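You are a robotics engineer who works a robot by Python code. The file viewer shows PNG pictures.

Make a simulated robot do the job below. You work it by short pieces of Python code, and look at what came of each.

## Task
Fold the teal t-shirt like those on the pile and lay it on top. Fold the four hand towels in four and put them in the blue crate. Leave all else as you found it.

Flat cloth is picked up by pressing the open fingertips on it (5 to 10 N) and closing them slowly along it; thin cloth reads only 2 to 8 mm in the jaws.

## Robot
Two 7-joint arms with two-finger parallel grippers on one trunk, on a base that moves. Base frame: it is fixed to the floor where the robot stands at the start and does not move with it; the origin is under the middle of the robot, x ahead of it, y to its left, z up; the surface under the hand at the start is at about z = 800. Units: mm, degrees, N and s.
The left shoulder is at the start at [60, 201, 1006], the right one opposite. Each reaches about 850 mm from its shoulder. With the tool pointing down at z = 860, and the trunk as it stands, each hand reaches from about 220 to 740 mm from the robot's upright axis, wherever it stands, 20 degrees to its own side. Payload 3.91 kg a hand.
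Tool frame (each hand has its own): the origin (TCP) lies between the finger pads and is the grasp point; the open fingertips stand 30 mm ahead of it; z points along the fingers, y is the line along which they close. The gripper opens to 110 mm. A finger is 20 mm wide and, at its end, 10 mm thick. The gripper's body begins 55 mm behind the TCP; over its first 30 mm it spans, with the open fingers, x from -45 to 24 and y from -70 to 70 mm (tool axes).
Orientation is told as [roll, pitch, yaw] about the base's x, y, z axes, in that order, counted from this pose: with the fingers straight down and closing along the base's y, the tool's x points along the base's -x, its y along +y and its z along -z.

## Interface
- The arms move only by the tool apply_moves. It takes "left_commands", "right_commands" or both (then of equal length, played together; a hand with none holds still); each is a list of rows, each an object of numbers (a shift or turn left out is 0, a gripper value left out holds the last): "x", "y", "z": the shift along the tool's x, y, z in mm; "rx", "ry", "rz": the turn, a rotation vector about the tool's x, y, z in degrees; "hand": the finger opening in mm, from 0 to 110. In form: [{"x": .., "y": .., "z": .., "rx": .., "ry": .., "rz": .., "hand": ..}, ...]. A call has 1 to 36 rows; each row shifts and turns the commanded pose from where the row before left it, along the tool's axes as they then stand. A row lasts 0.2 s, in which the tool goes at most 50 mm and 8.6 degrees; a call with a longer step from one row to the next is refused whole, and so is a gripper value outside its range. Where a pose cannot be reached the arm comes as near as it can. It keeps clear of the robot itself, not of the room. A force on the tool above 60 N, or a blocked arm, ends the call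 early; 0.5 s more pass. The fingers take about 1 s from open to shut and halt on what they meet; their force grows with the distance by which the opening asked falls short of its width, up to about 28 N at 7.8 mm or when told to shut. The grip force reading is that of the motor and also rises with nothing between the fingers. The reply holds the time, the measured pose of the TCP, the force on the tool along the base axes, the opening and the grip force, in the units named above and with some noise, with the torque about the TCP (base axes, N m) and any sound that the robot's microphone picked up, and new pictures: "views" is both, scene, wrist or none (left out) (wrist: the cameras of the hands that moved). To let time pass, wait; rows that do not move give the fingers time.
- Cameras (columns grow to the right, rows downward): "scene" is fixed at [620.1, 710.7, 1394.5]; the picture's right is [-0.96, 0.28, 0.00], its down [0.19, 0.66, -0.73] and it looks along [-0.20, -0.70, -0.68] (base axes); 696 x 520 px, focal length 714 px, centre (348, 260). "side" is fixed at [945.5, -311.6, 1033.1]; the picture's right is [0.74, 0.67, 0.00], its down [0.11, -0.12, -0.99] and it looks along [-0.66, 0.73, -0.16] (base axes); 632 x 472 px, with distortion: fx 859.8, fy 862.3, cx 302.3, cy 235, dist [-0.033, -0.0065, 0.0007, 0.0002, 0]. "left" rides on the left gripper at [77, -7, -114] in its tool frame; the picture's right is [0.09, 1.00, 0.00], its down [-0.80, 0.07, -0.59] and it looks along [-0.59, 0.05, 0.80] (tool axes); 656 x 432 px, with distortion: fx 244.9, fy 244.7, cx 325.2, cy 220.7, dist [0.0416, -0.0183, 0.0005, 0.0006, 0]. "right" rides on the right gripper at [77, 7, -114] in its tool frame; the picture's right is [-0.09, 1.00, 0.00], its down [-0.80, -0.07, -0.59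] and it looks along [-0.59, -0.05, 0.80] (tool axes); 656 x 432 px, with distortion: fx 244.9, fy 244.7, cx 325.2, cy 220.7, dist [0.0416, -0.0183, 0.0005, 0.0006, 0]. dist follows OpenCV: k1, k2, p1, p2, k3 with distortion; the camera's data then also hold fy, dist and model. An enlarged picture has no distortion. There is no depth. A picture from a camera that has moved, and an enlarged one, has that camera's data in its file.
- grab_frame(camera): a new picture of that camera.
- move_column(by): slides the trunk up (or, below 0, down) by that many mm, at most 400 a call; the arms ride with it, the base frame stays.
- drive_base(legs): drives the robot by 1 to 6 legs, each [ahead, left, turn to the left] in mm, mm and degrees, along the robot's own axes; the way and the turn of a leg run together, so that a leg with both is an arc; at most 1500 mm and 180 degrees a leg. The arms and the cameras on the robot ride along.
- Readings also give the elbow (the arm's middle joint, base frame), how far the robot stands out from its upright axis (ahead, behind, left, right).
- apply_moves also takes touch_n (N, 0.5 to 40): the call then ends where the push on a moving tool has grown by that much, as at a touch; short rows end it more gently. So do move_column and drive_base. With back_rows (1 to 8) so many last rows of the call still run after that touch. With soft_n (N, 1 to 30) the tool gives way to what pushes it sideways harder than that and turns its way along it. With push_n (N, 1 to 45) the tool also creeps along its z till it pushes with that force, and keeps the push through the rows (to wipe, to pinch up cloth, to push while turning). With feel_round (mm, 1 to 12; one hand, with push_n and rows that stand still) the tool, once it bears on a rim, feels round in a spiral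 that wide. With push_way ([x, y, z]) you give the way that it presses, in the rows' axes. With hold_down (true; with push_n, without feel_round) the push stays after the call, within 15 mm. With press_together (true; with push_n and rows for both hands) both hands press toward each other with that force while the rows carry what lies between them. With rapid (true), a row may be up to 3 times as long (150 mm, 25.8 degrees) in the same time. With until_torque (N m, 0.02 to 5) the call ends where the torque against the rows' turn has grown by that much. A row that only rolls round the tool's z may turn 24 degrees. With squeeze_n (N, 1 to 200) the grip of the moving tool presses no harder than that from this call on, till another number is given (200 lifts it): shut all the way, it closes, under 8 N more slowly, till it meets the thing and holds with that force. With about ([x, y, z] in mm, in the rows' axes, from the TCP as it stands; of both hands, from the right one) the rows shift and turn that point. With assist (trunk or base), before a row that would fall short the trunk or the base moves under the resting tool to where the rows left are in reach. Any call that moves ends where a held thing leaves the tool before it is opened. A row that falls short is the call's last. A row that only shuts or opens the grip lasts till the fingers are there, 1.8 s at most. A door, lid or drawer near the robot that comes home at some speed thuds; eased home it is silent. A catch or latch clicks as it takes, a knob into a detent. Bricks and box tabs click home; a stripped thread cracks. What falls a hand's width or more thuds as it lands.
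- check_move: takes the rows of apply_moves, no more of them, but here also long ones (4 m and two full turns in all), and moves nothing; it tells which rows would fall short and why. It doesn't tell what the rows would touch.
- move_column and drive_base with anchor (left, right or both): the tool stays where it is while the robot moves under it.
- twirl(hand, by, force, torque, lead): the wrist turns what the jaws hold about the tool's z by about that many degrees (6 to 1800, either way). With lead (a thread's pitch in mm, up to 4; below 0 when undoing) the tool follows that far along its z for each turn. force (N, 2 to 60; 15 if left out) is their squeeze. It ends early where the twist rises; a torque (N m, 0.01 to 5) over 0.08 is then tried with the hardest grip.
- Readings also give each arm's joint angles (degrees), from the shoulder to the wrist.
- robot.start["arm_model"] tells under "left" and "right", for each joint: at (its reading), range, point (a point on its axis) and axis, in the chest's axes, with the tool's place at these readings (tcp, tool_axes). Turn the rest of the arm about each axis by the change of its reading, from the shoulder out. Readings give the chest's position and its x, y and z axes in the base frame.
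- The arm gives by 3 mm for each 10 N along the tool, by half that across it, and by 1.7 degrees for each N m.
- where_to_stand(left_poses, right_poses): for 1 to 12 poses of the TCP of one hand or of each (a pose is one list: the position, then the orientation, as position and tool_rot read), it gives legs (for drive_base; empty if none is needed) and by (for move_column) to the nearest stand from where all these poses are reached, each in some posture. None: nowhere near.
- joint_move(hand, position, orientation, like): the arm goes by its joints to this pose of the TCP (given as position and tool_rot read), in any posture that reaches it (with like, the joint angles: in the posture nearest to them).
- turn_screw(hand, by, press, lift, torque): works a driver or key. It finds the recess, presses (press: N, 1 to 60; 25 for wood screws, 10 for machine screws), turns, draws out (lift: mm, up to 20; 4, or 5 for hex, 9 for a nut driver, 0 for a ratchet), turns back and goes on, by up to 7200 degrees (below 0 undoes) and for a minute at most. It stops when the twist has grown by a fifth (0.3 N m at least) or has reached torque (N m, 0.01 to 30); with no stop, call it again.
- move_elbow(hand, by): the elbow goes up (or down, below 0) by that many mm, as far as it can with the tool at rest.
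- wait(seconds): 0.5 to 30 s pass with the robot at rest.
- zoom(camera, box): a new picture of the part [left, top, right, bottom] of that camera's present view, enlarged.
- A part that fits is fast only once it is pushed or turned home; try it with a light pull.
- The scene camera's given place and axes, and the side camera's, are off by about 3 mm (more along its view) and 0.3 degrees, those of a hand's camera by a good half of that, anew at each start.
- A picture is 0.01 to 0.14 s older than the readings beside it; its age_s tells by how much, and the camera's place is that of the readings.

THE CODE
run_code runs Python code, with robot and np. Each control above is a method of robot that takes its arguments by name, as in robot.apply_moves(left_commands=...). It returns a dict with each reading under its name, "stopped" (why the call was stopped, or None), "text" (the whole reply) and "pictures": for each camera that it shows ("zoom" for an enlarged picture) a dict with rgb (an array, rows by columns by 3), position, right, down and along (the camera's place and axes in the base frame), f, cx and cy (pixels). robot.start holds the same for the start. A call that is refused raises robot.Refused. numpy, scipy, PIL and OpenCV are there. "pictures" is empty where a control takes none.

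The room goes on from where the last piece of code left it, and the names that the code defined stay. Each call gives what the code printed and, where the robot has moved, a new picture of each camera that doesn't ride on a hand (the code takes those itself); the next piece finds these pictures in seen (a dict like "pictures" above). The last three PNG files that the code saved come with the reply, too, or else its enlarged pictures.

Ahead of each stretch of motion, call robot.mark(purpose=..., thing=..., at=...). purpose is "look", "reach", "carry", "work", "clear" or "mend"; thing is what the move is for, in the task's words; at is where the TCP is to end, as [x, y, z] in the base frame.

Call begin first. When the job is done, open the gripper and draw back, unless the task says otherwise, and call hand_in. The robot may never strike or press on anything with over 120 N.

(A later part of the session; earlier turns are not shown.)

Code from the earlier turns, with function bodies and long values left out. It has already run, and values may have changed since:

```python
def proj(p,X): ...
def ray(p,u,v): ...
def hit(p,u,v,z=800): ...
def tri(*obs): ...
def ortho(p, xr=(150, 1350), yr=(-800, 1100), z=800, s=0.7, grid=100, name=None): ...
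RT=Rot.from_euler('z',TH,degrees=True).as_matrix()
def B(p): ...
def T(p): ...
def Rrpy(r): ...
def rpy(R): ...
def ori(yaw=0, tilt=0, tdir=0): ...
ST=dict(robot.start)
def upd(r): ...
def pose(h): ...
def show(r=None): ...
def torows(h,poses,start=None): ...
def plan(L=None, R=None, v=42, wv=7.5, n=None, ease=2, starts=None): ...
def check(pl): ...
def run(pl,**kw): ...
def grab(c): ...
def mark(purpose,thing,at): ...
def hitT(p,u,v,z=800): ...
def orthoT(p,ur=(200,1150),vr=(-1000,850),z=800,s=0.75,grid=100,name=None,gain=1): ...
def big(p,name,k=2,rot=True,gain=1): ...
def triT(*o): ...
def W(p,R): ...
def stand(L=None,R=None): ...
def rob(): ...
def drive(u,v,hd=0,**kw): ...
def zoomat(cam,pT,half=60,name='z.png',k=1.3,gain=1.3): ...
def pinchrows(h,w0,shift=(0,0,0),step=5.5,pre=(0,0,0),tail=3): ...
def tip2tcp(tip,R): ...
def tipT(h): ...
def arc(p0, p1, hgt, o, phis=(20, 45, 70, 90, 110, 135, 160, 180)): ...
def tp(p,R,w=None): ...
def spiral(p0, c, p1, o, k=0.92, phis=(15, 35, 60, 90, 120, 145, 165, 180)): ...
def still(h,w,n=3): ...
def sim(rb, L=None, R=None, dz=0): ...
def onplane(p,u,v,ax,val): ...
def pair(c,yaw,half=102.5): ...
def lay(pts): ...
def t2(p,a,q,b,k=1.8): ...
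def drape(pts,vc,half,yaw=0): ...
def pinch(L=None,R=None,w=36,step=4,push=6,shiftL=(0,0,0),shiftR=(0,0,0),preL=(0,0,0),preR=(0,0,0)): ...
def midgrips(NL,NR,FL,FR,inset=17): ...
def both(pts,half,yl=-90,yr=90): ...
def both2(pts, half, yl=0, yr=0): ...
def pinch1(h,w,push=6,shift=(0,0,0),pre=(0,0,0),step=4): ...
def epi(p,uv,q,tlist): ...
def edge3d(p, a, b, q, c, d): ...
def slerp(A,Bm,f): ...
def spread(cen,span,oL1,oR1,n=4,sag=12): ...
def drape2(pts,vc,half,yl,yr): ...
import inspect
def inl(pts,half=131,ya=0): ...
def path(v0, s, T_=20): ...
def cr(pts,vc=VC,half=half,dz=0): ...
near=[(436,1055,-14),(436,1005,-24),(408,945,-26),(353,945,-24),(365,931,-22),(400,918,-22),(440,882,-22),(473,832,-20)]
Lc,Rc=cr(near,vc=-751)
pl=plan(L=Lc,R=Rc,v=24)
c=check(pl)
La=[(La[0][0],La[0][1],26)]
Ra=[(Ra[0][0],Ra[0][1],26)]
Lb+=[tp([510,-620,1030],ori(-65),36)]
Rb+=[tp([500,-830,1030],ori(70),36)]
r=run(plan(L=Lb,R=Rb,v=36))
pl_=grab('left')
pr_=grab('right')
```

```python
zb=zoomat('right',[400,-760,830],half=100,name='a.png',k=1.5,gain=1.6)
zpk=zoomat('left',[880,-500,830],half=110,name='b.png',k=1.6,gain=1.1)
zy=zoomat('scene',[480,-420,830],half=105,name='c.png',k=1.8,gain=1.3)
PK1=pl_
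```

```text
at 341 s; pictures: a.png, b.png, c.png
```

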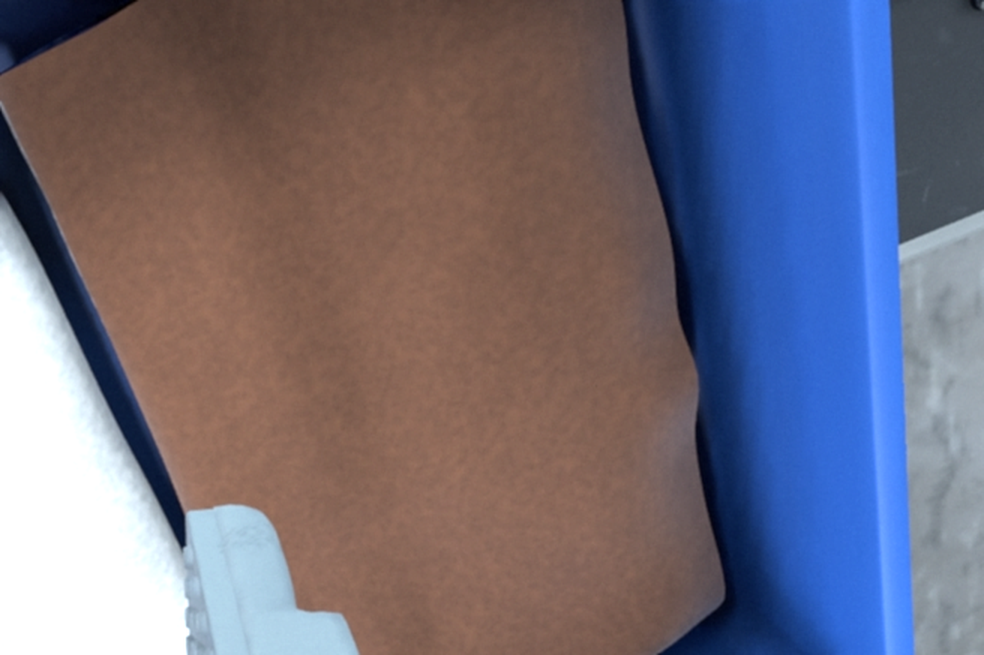

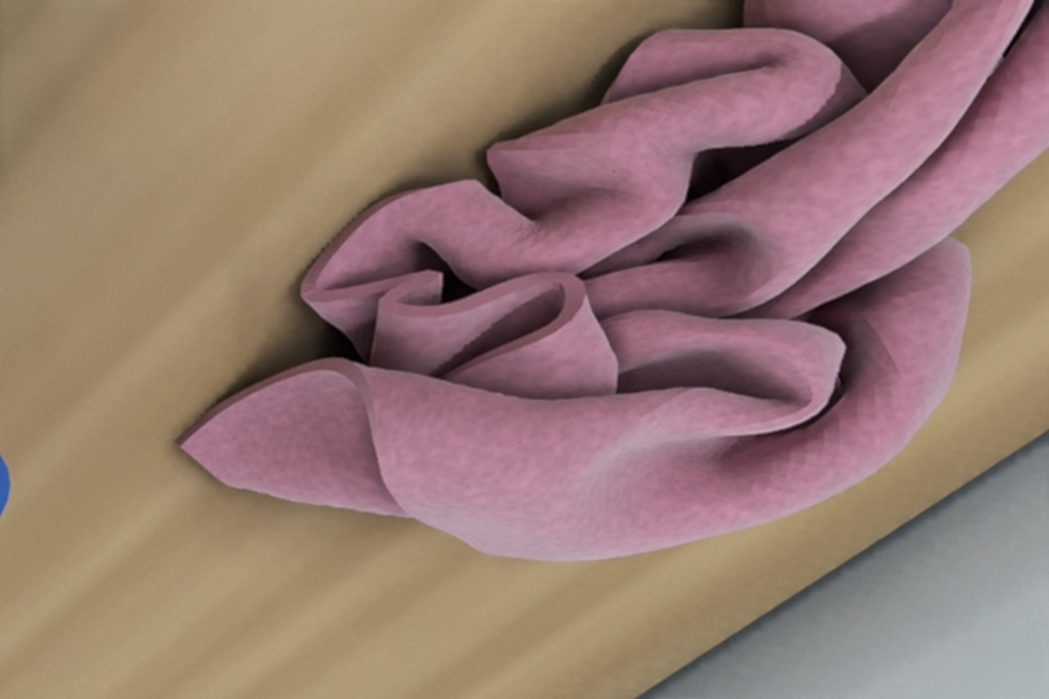

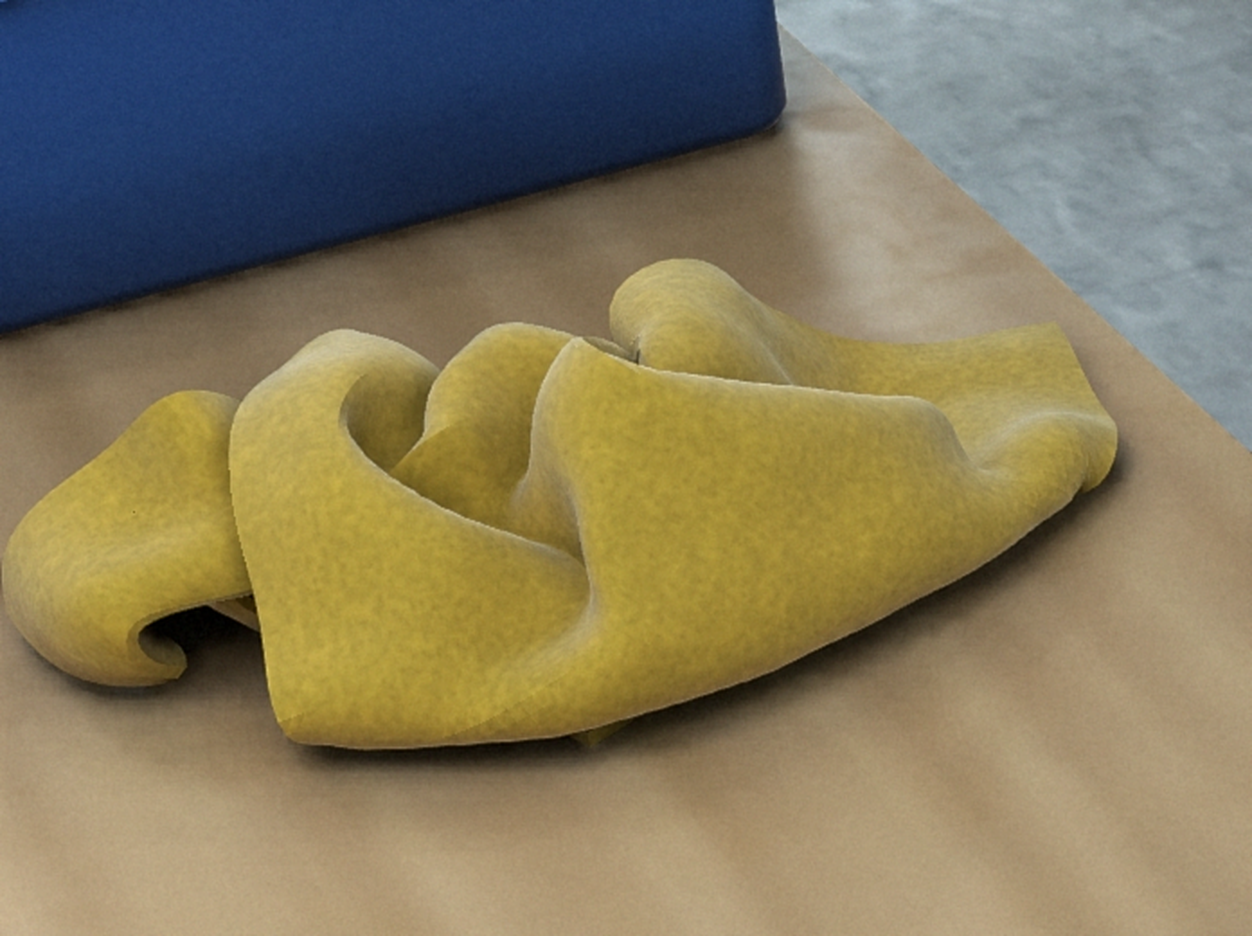

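```python
mark('reach','yellow hand towel',[490,-504,1060])
r=drive(60,-360,0); show(r)
pl_=grab('left');pr_=grab('right'); Y1=(pl_,pr_,grab('scene'))
zl=zoomat('left',[480,-420,830],half=170,name='a.png',k=1.8,gain=1.1)
zr=zoomat('right',[480,-420,830],half=170,name='b.png',k=1.8,gain=1.1)
big(pl_,'c.png',1.6)
```

```text
left T [ 500.2 -294.5 1059.9] rpyT [ -0.3  -0.3 -65.1] F [-0.3  0.1 -0.3] w 35.7 gf 0.1 q [-25.1, 33.1, -1.1, 99.3, -20.5, 57.7, -28.5] elb [ 287. -133. 1432.]
right T [ 489.4 -505.3 1059.9] rpyT [-0.2 -0.1 70.2] F [0.  0.  0.1] w 36.0 gf 0.0 q [-28.1, 26.0, -17.1, 106.1, -15.2, 54.0, -48.3] elb [ 251. -598. 1448.]
t 343.4 robot [  60.2 -360. ] -0.1 chest z 1138.7 [500.0, 290.0, 290.0, 300.0]
at 343 s; pictures: scene, side, a.png, b.png, c.png
```

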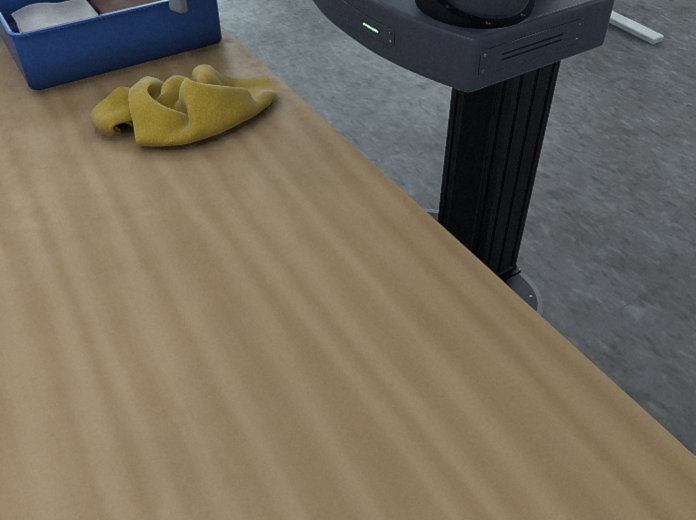

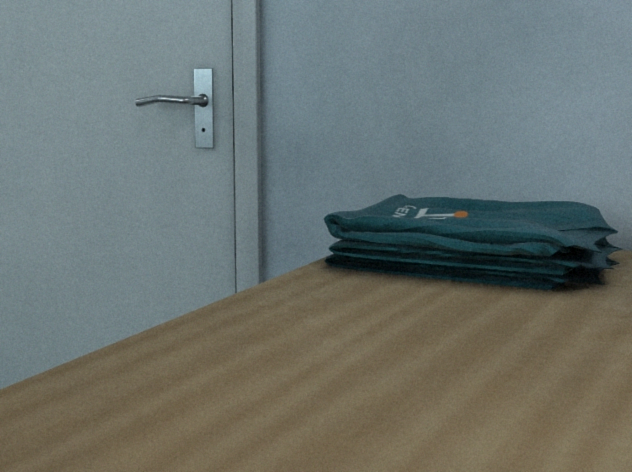

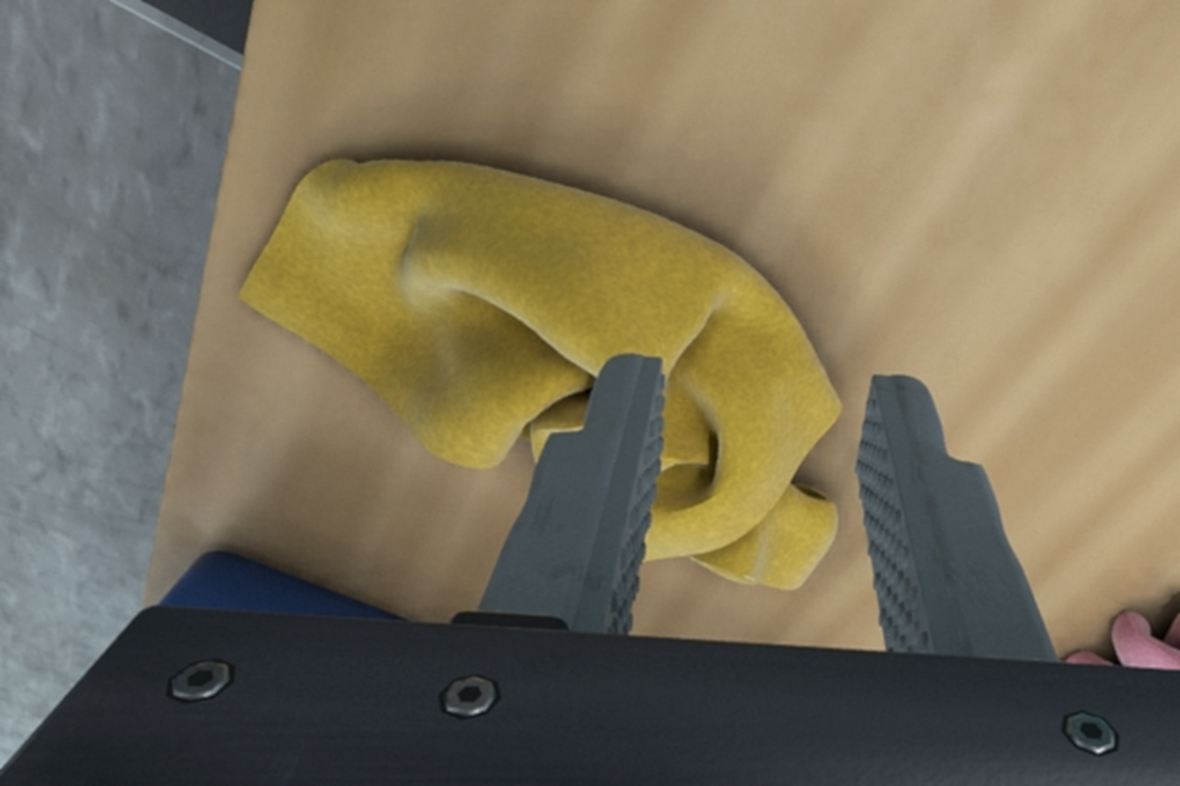

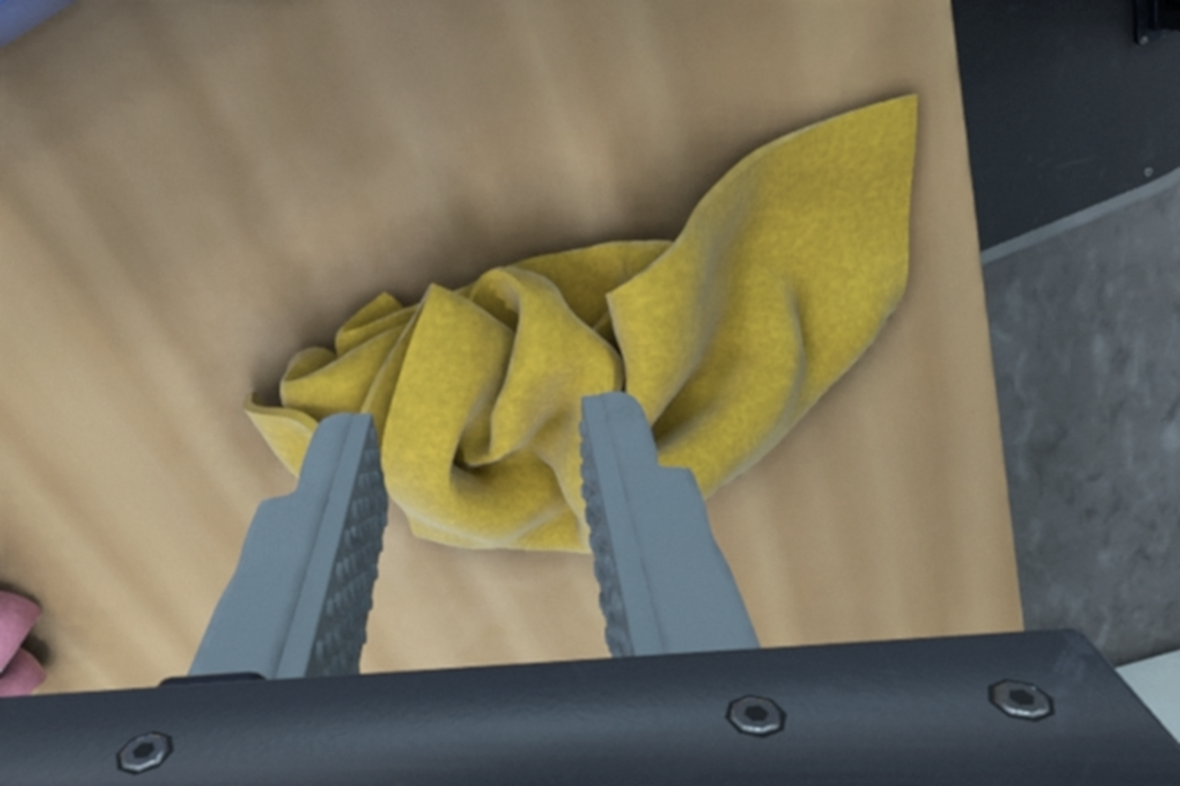

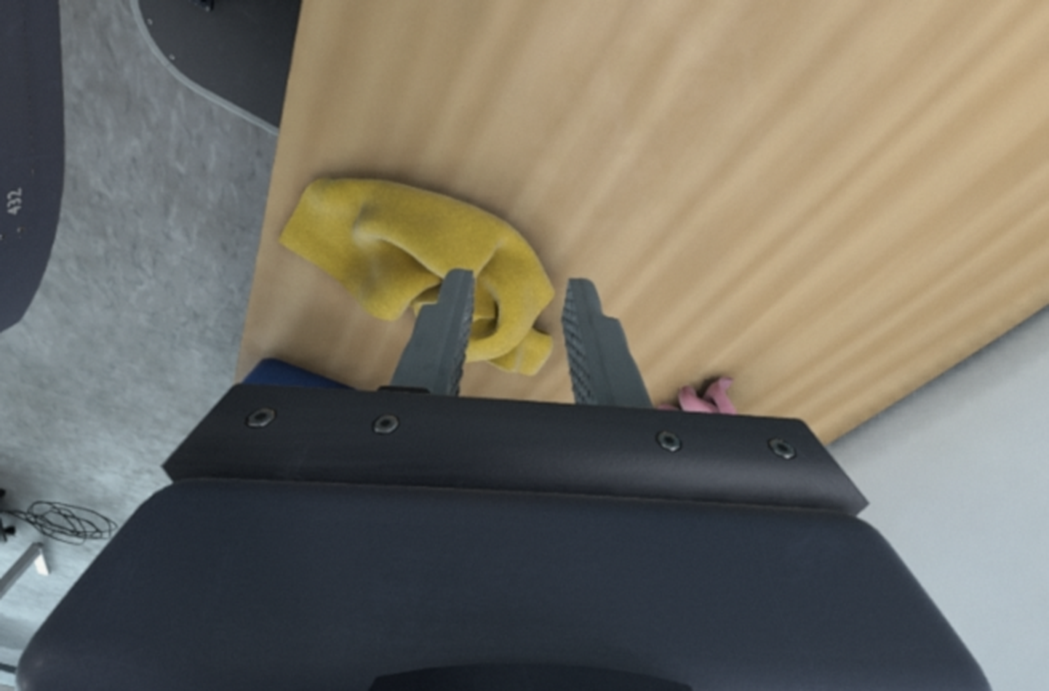

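```python
print(t2(zl,(240,297),zr,(916,95)))
orthoT(zr,(290,520),(-560,-330),z=805,s=4,grid=25,name='a.png',gain=1.2)
orthoT(zl,(290,520),(-560,-330),z=805,s=4,grid=25,name='b.png',gain=1.2)
```

```text
(array([ 330.4, -468.5,  802.1]), array([1.3, 1.3]))
at 343 s; pictures: a.png, b.png
```

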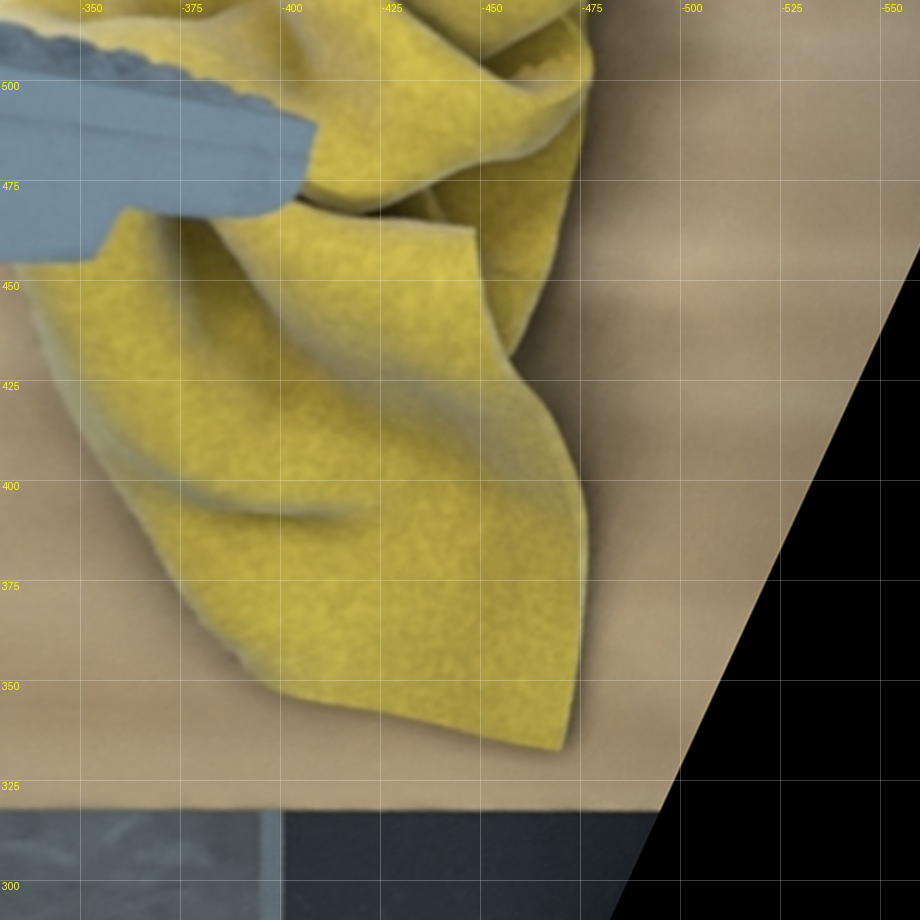

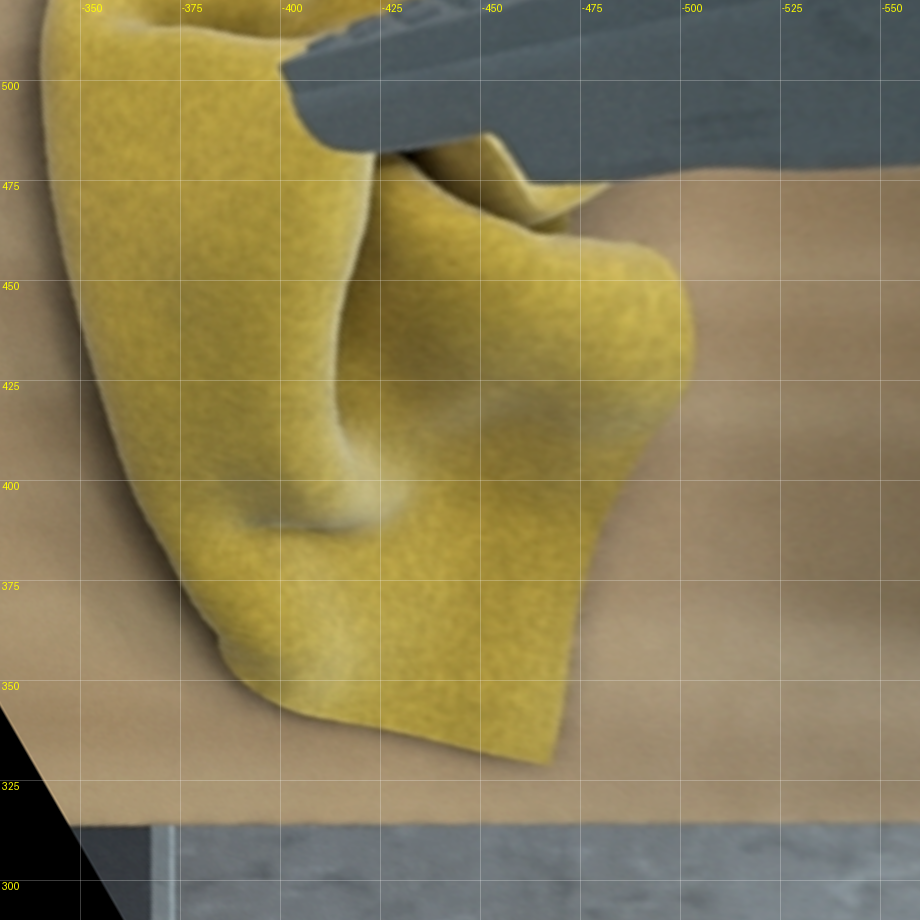

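```python
G=[356,-434]
for ya in(-10,):
    c=check(plan(R=[tp([400,-470,950],ori(25)),tp(G+[870],ori(ya)),tp(G+[805],ori(ya))]))
for k in ('oL1','oR1','oL','oR'):
    if k in globals(): print(k,rpy(RT.T@globals()[k]).round())
for ya,t,td,pos in[(90,60,0,[760,-120,1420]),(60,60,0,[760,-120,1420]),(90,45,0,[700,-120,1400]),(45,60,20,[760,-120,1420]),(0,60,0,[760,-120,1420])]:
    rel=np.array(pos)-[150,-40,0]+[60,-360,0]
    print(ya,t,td,pos)
    c=check(plan(R=[tp([400,-470,950],ori(25)),tp(G+[870],ori(-10)),tp([450,-434,1100],ori((ya-10)/2,t/3,td)),tp(rel,ori(ya,t,td))]))
```

```text
15 rows: every row is in reach
oL [-16.  -0.  -0.]
oR [-16.   0.  -0.]
90 60 0 [760, -120, 1420]
29 rows: every row is in reach
60 60 0 [760, -120, 1420]
28 rows: every row is in reach
90 45 0 [700, -120, 1400]
28 rows: every row is in reach
45 60 20 [760, -120, 1420]
28 rows: every row is in reach
0 60 0 [760, -120, 1420]
28 rows: every row is in reach
at 343 s; pictures: scene, side
```

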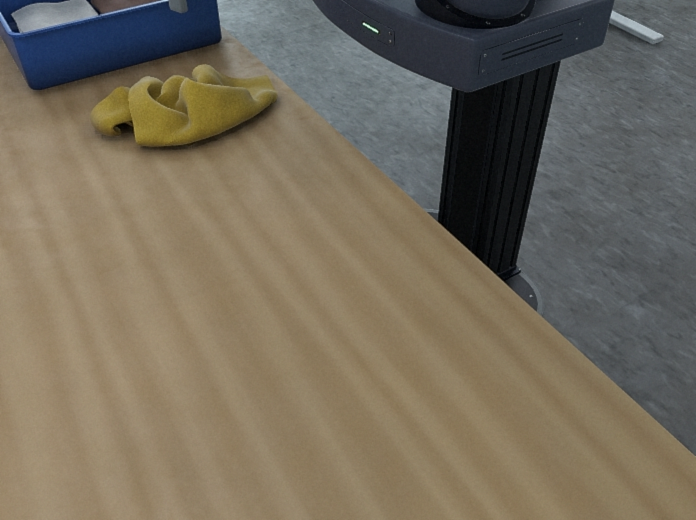

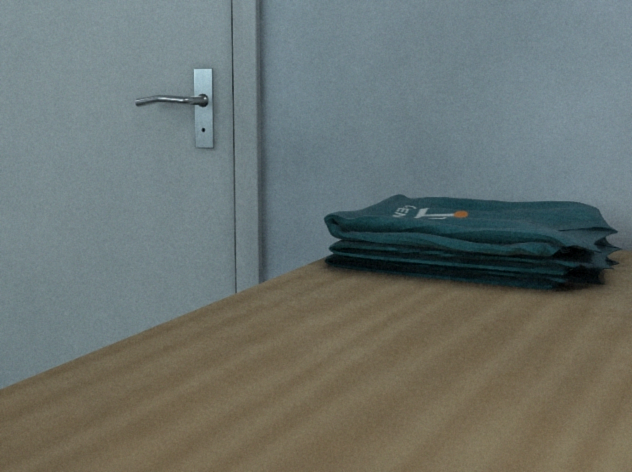

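```python
G=[358,-435]
Rw=[tp([410,-475,940],ori(25),36),tp(G+[865],ori(-10,4,170),36),tp(G+[812],ori(-10,4,170),36)]
Lw=[tp([560,-200,1040],ori(-80,15,-90),44),tp([600,-140,1050],ori(-90,30,-90),44),None]
Lw[2]=Lw[1]
pl=plan(L=Lw,R=Rw,v=36); c=check(pl)
if 'every row' in c['text']:
    mark('reach','yellow hand towel',G+[842])
    r=run(pl); show(r)
    pr_=grab('right'); big(pr_,'a.png',1.6)
```

```text
15 rows: every row is in reach
left T [ 599.7 -123.5 1076. ] rpyT [  0.2 -30.2 -90. ] F [-0.  -0.8 -0.4] w 43.8 gf 0.0 q [18.9, 36.2, 13.8, 76.9, 2.0, 68.8, -98.5] elb [ 309.   -2. 1373.]
right T [ 360.5 -435.4  842.5] rpyT [-0.   4.  -9.9] F [ 0.1 -0.   0.2] w 36.0 gf 0.0 q [-37.0, 59.8, -20.1, 126.3, 11.2, 7.5, 24.2] elb [ 353. -453. 1359.]
t 347.6 robot [  60.1 -360.1] -0.1 chest z 1138.7 [600.0, 290.0, 420.0, 300.0]
at 348 s; pictures: scene, side, a.png
```

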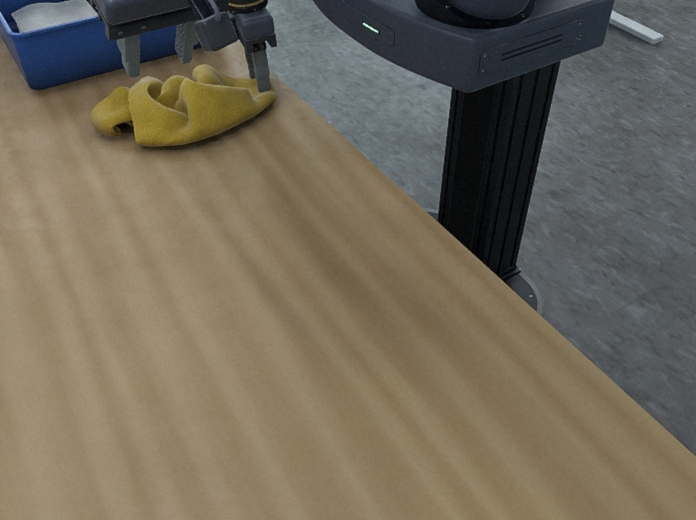

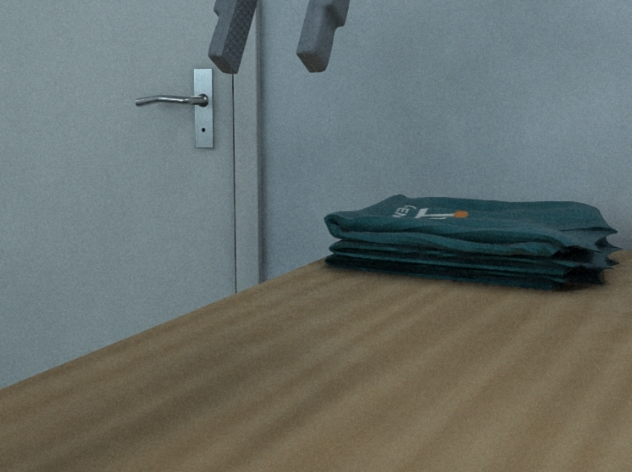

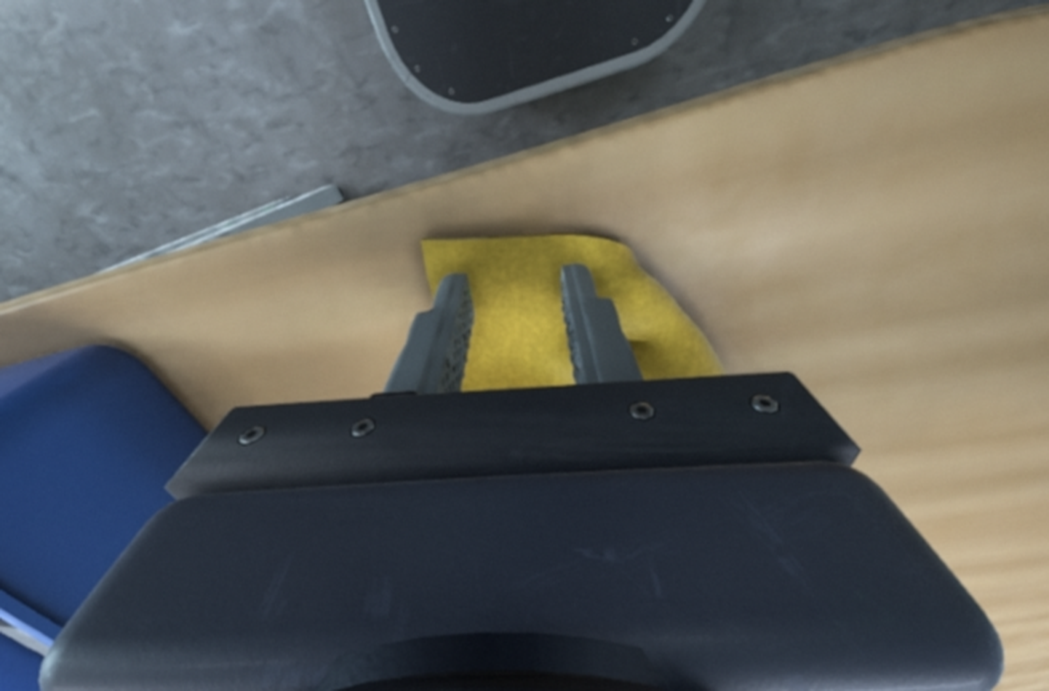

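```python
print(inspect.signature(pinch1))
mark('work','yellow hand towel',[358,-432,835])
r=pinch1('right',w=36,push=6,pre=(0,3,-4))
pr_=grab('right'); big(pr_,'a.png',1.6)
```

```text
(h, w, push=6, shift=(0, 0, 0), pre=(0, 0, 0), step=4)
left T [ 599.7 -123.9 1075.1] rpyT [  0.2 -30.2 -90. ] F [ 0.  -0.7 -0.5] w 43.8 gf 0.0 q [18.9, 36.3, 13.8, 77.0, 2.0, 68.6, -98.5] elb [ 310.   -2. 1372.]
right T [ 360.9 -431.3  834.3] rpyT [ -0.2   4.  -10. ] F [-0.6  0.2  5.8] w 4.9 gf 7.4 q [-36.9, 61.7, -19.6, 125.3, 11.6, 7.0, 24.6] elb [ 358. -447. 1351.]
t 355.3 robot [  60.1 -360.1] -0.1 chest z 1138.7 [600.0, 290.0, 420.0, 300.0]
at 355 s; pictures: scene, side, a.png
```

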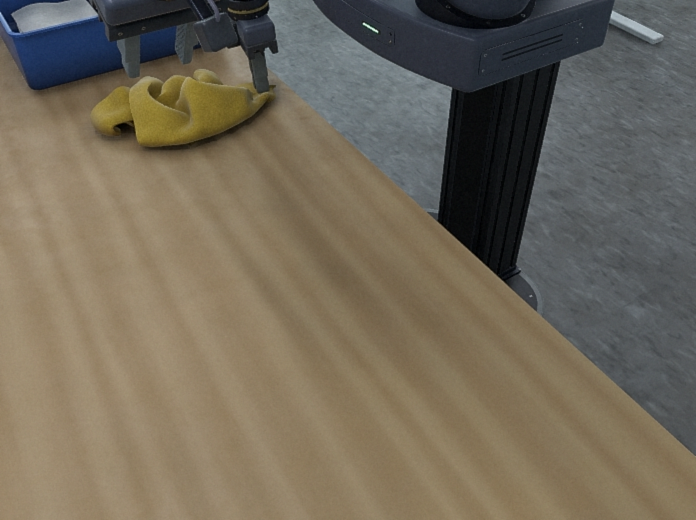

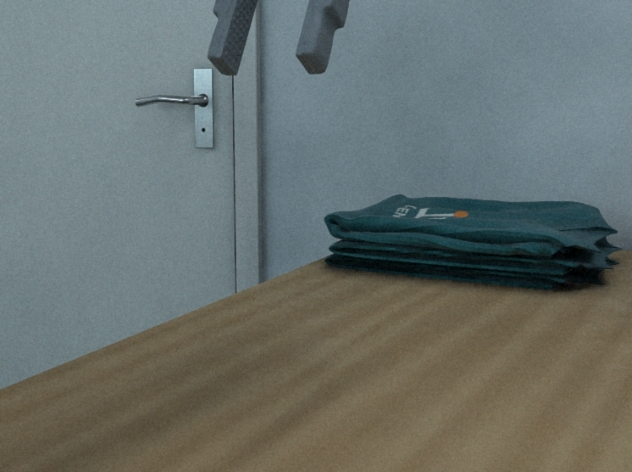

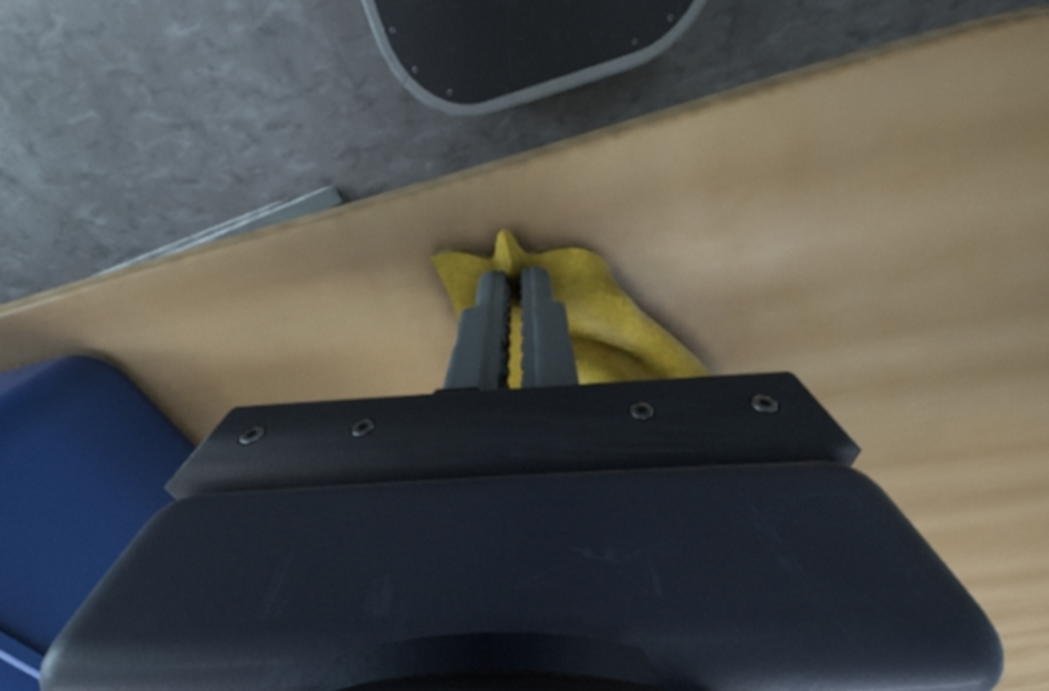

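```python
Rw=[tp([375,-431,900],ori(-8,2,170)),tp([470,-434,1120],ori(30,15,0)),tp([590,-440,1320],ori(70,45,0)),tp([670,-440,1420],ori(90,60,0))]
pl=plan(R=Rw,v=42); c=check(pl)
if 'every row' in c['text']:
    mark('carry','yellow hand towel',[734,-120,1435])
    r=run(pl); show(r)
    if ST['right_grip_width']>2:
        r=drive(150,-40,0); show(r)
        pl_=grab('left'); big(pl_,'a.png',1.6)
```

```text
20 rows: every row is in reach
STOPPED: stopped in row 20 (right hand): the held thing left the tool; the commanded pose is now the measured one
STOPPED stopped in row 20 (right hand): the held thing left the tool; the commanded pose is now the measured one
left T [ 600.  -124.1 1075.4] rpyT [  0.2 -30.2 -90. ] F [-0.  -0.5 -0.4] w 43.8 gf 0.0 q [18.9, 36.3, 13.8, 76.9, 2.0, 68.7, -98.5] elb [ 309.   -2. 1372.]
right T [ 639.  -441.4 1429.4] rpyT [-59.4  -0.6  89.3] F [ 0.5 -1.2 -0.2] w 0.0 gf 22.0 q [-57.1, 20.6, -31.2, 69.3, -37.4, 49.3, -54.8] elb [ 185. -574. 1470.]
t 359.6 robot [  60.1 -360.1] -0.1 chest z 1138.4 [610.0, 290.0, 420.0, 300.0]
at 360 s; pictures: scene, side
```

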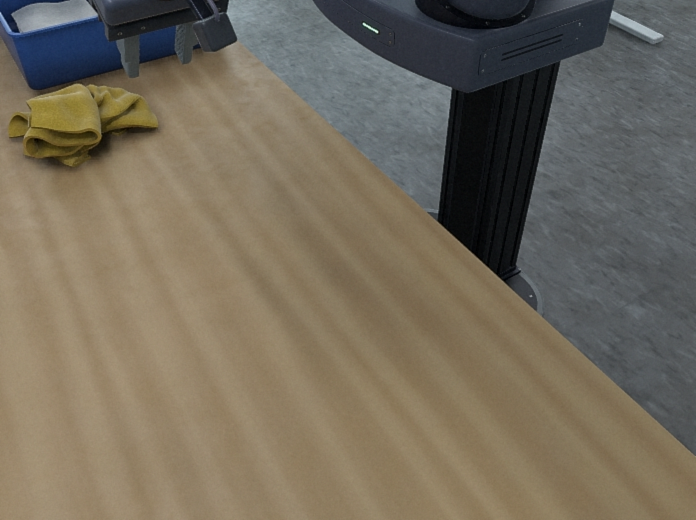

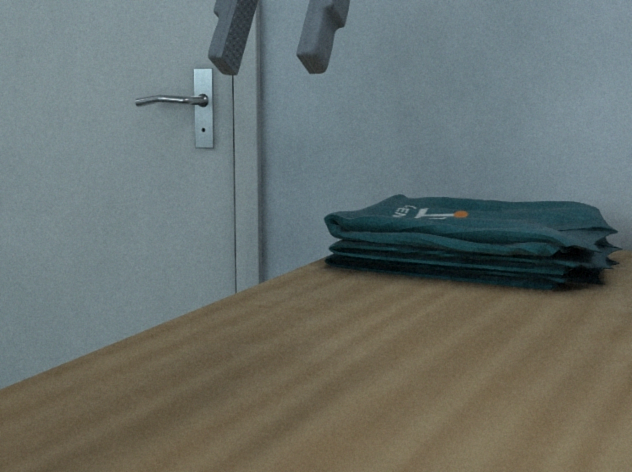

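```python
print(r['text'][:1500])
zs=zoomat('scene',[660,-400,830],half=90,name='a.png',k=1.8,gain=1.3)
pl_=grab('left'); big(pl_,'b.png',1.6)
zl=zoomat('left',[660,-400,830],half=110,name='c.png',k=1.8,gain=1.1)
```

```text
time_s: 359.6
left_position: [611.4, 39.7, 1075.4]
left_tool_rot: [0.2, -30.2, -74.6]
left_contact_force: [0.1, -0.5, -0.4]
left_moment: [0.03, 0.01, 0.01]
left_grip_width: 43.8
left_grip_force: 0.0
left_joint angles: [18.9, 36.3, 13.8, 76.9, 2.0, 68.7, -98.5]
left_elbow: [298.0, 80.0, 1372.0]
right_position: [733.3, -255.9, 1429.4]
right_tool_rot: [-59.4, -0.6, 104.7]
right_contact_force: [0.8, -1.0, -0.2]
right_moment: [-0.02, 0.08, 0.13]
right_grip_width: 0.0
right_grip_force: 22.0
right_joint angles: [-57.1, 20.6, -31.2, 69.3, -37.4, 49.3, -54.8]
right_elbow: [331.0, -504.0, 1470.0]
right joints allow a turn about the tool's z of: [270.0, -120.0]
trunk travel left (down, up): [-583.0, 7.0]
robot x, y, heading: [153.6, -331.2, 15.3]
stands out: [610.0, 290.0, 420.0, 300.0]
chest position: [154.9, -328.3, 1138.4]
chest axes: [[0.9638, 0.2665, -0.002], [-0.2665, 0.9638, -0.0007], [0.0017, 0.0012, 1.0]]
stops so far: 1
stopped in row 20 (right hand): the held thing left the tool; the commanded pose is now the measured one
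at 360 s; pictures: a.png, b.png, c.png
```

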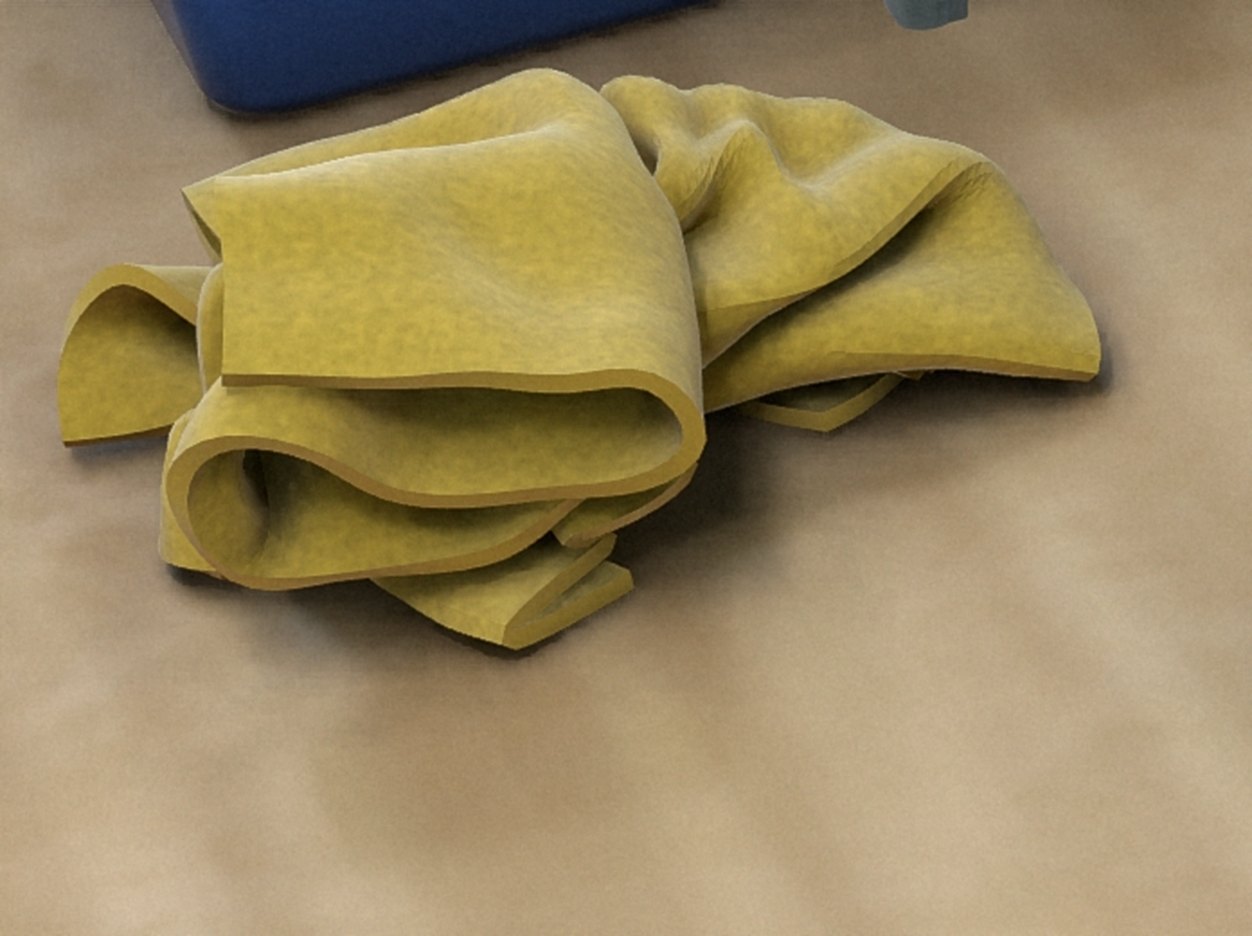

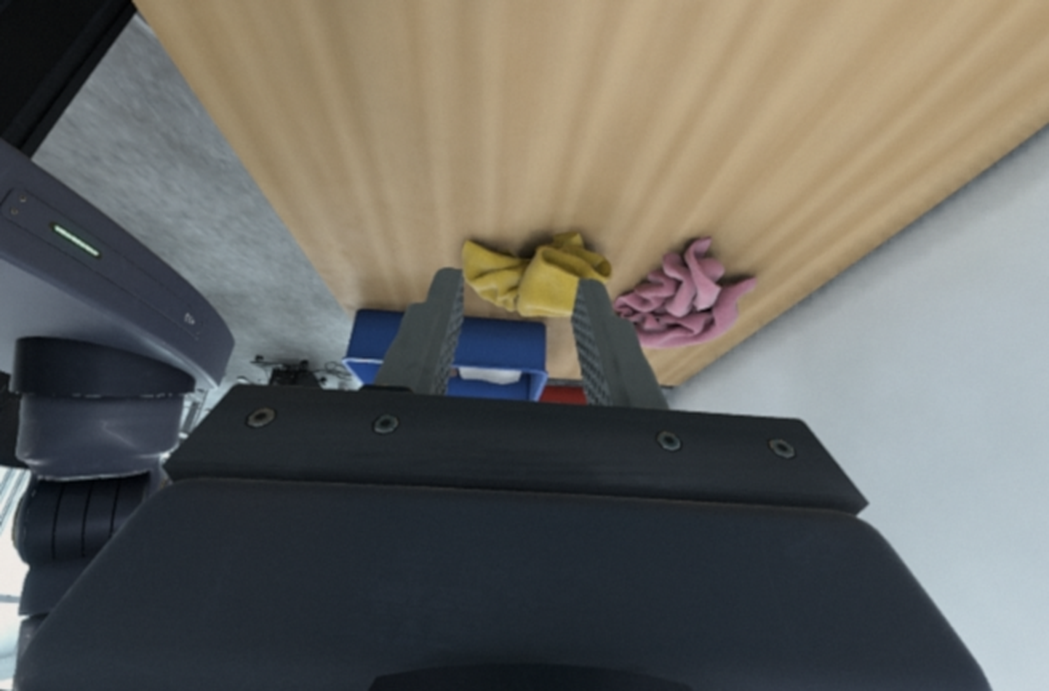

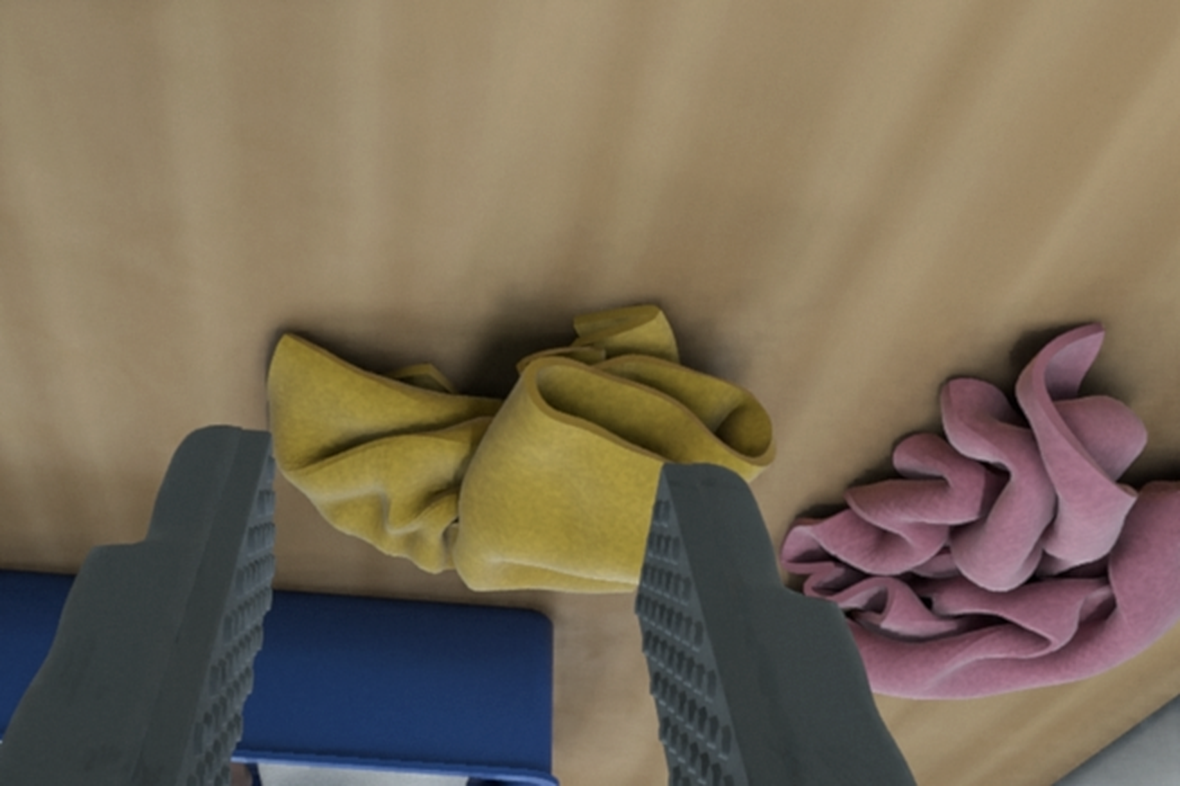

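```python
pr_=grab('right'); big(pr_,'a.png',1.6)
print('near loop',t2(zs,(703,430),zl,(522,380)))
print('far loop',t2(zs,(168,490),zl,(775,440)))
print('B',t2(zs,(1097,372),zl,(287,335)))
print('bottom',t2(zs,(513,648),zl,(657,305)),t2(zs,(632,580),zl,(575,315)))
```

```text
near loop (array([ 632.5, -394. ,  832.2]), array([1.4, 1.4]))
far loop (array([ 731. , -410.3,  840.6]), array([3.7, 3.7]))
B (array([ 545. , -412.9,  806.2]), array([2.5, 2.5]))
bottom (array([ 681.3, -384.8,  801.4]), array([2.2, 2.2])) (array([ 653. , -396.3,  800.2]), array([3., 3.]))
at 360 s; pictures: a.png
```

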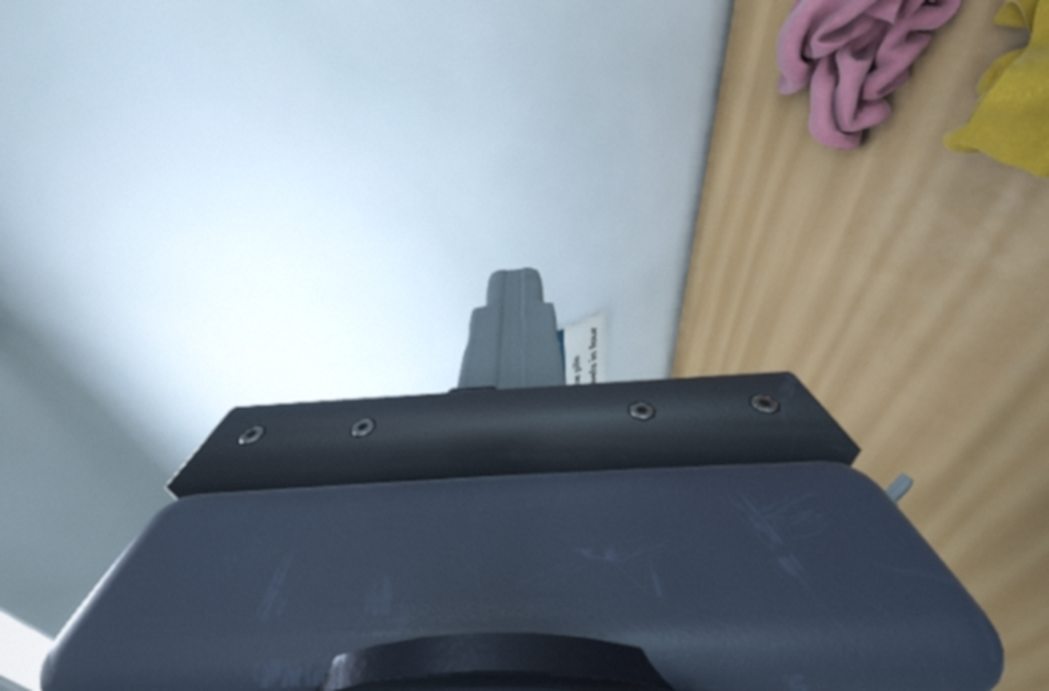

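```python
def ray_plane(p,a,q,c,d,k=1.8):
    # point seen at a in p, lying on the line seen as c-d in q
    n=np.cross(ray(q,c[0]/k,c[1]/k),ray(q,d[0]/k,d[1]/k)); o=np.array(p['position'],float); e=ray(p,a[0]/k,a[1]/k)
    s=n@(np.array(q['position'])-o)/(n@e); return T(o+s*e).round(1)
for a in[(222,378),(330,380),(450,376),(560,376)]: print(a,ray_plane(zs,a,zl,(560,418),(660,460)))
print('second layer')
for a in[(560,492),(420,495),(330,462),(250,440)]: print(a,ray_plane(zs,a,zl,(600,372),(715,432)))
zr=zoomat('right',[720,-420,850],half=70,name='a.png',k=1.8,gain=1.1)
zs2=zoomat('scene',[700,-420,850],half=50,name='b.png',k=1.8,gain=1.3)
orthoT(zs,(500,820),(-600,-300),z=855,s=3,grid=25,name='c.png',gain=1.2)
```

```text
(222, 378) [ 716.9 -396.7  872.6]
(330, 380) [ 698.6 -393.4  867.8]
(450, 376) [ 678.3 -384.   867. ]
(560, 376) [ 659.3 -378.7  863.5]
second layer
(560, 492) [ 665.1 -383.1  836.1]
(420, 495) [ 688.8 -399.2  834.6]
(330, 462) [ 704.3 -384.1  856.3]
(250, 440) [ 717.4 -376.4  870.1]
at 360 s; pictures: a.png, b.png, c.png
```

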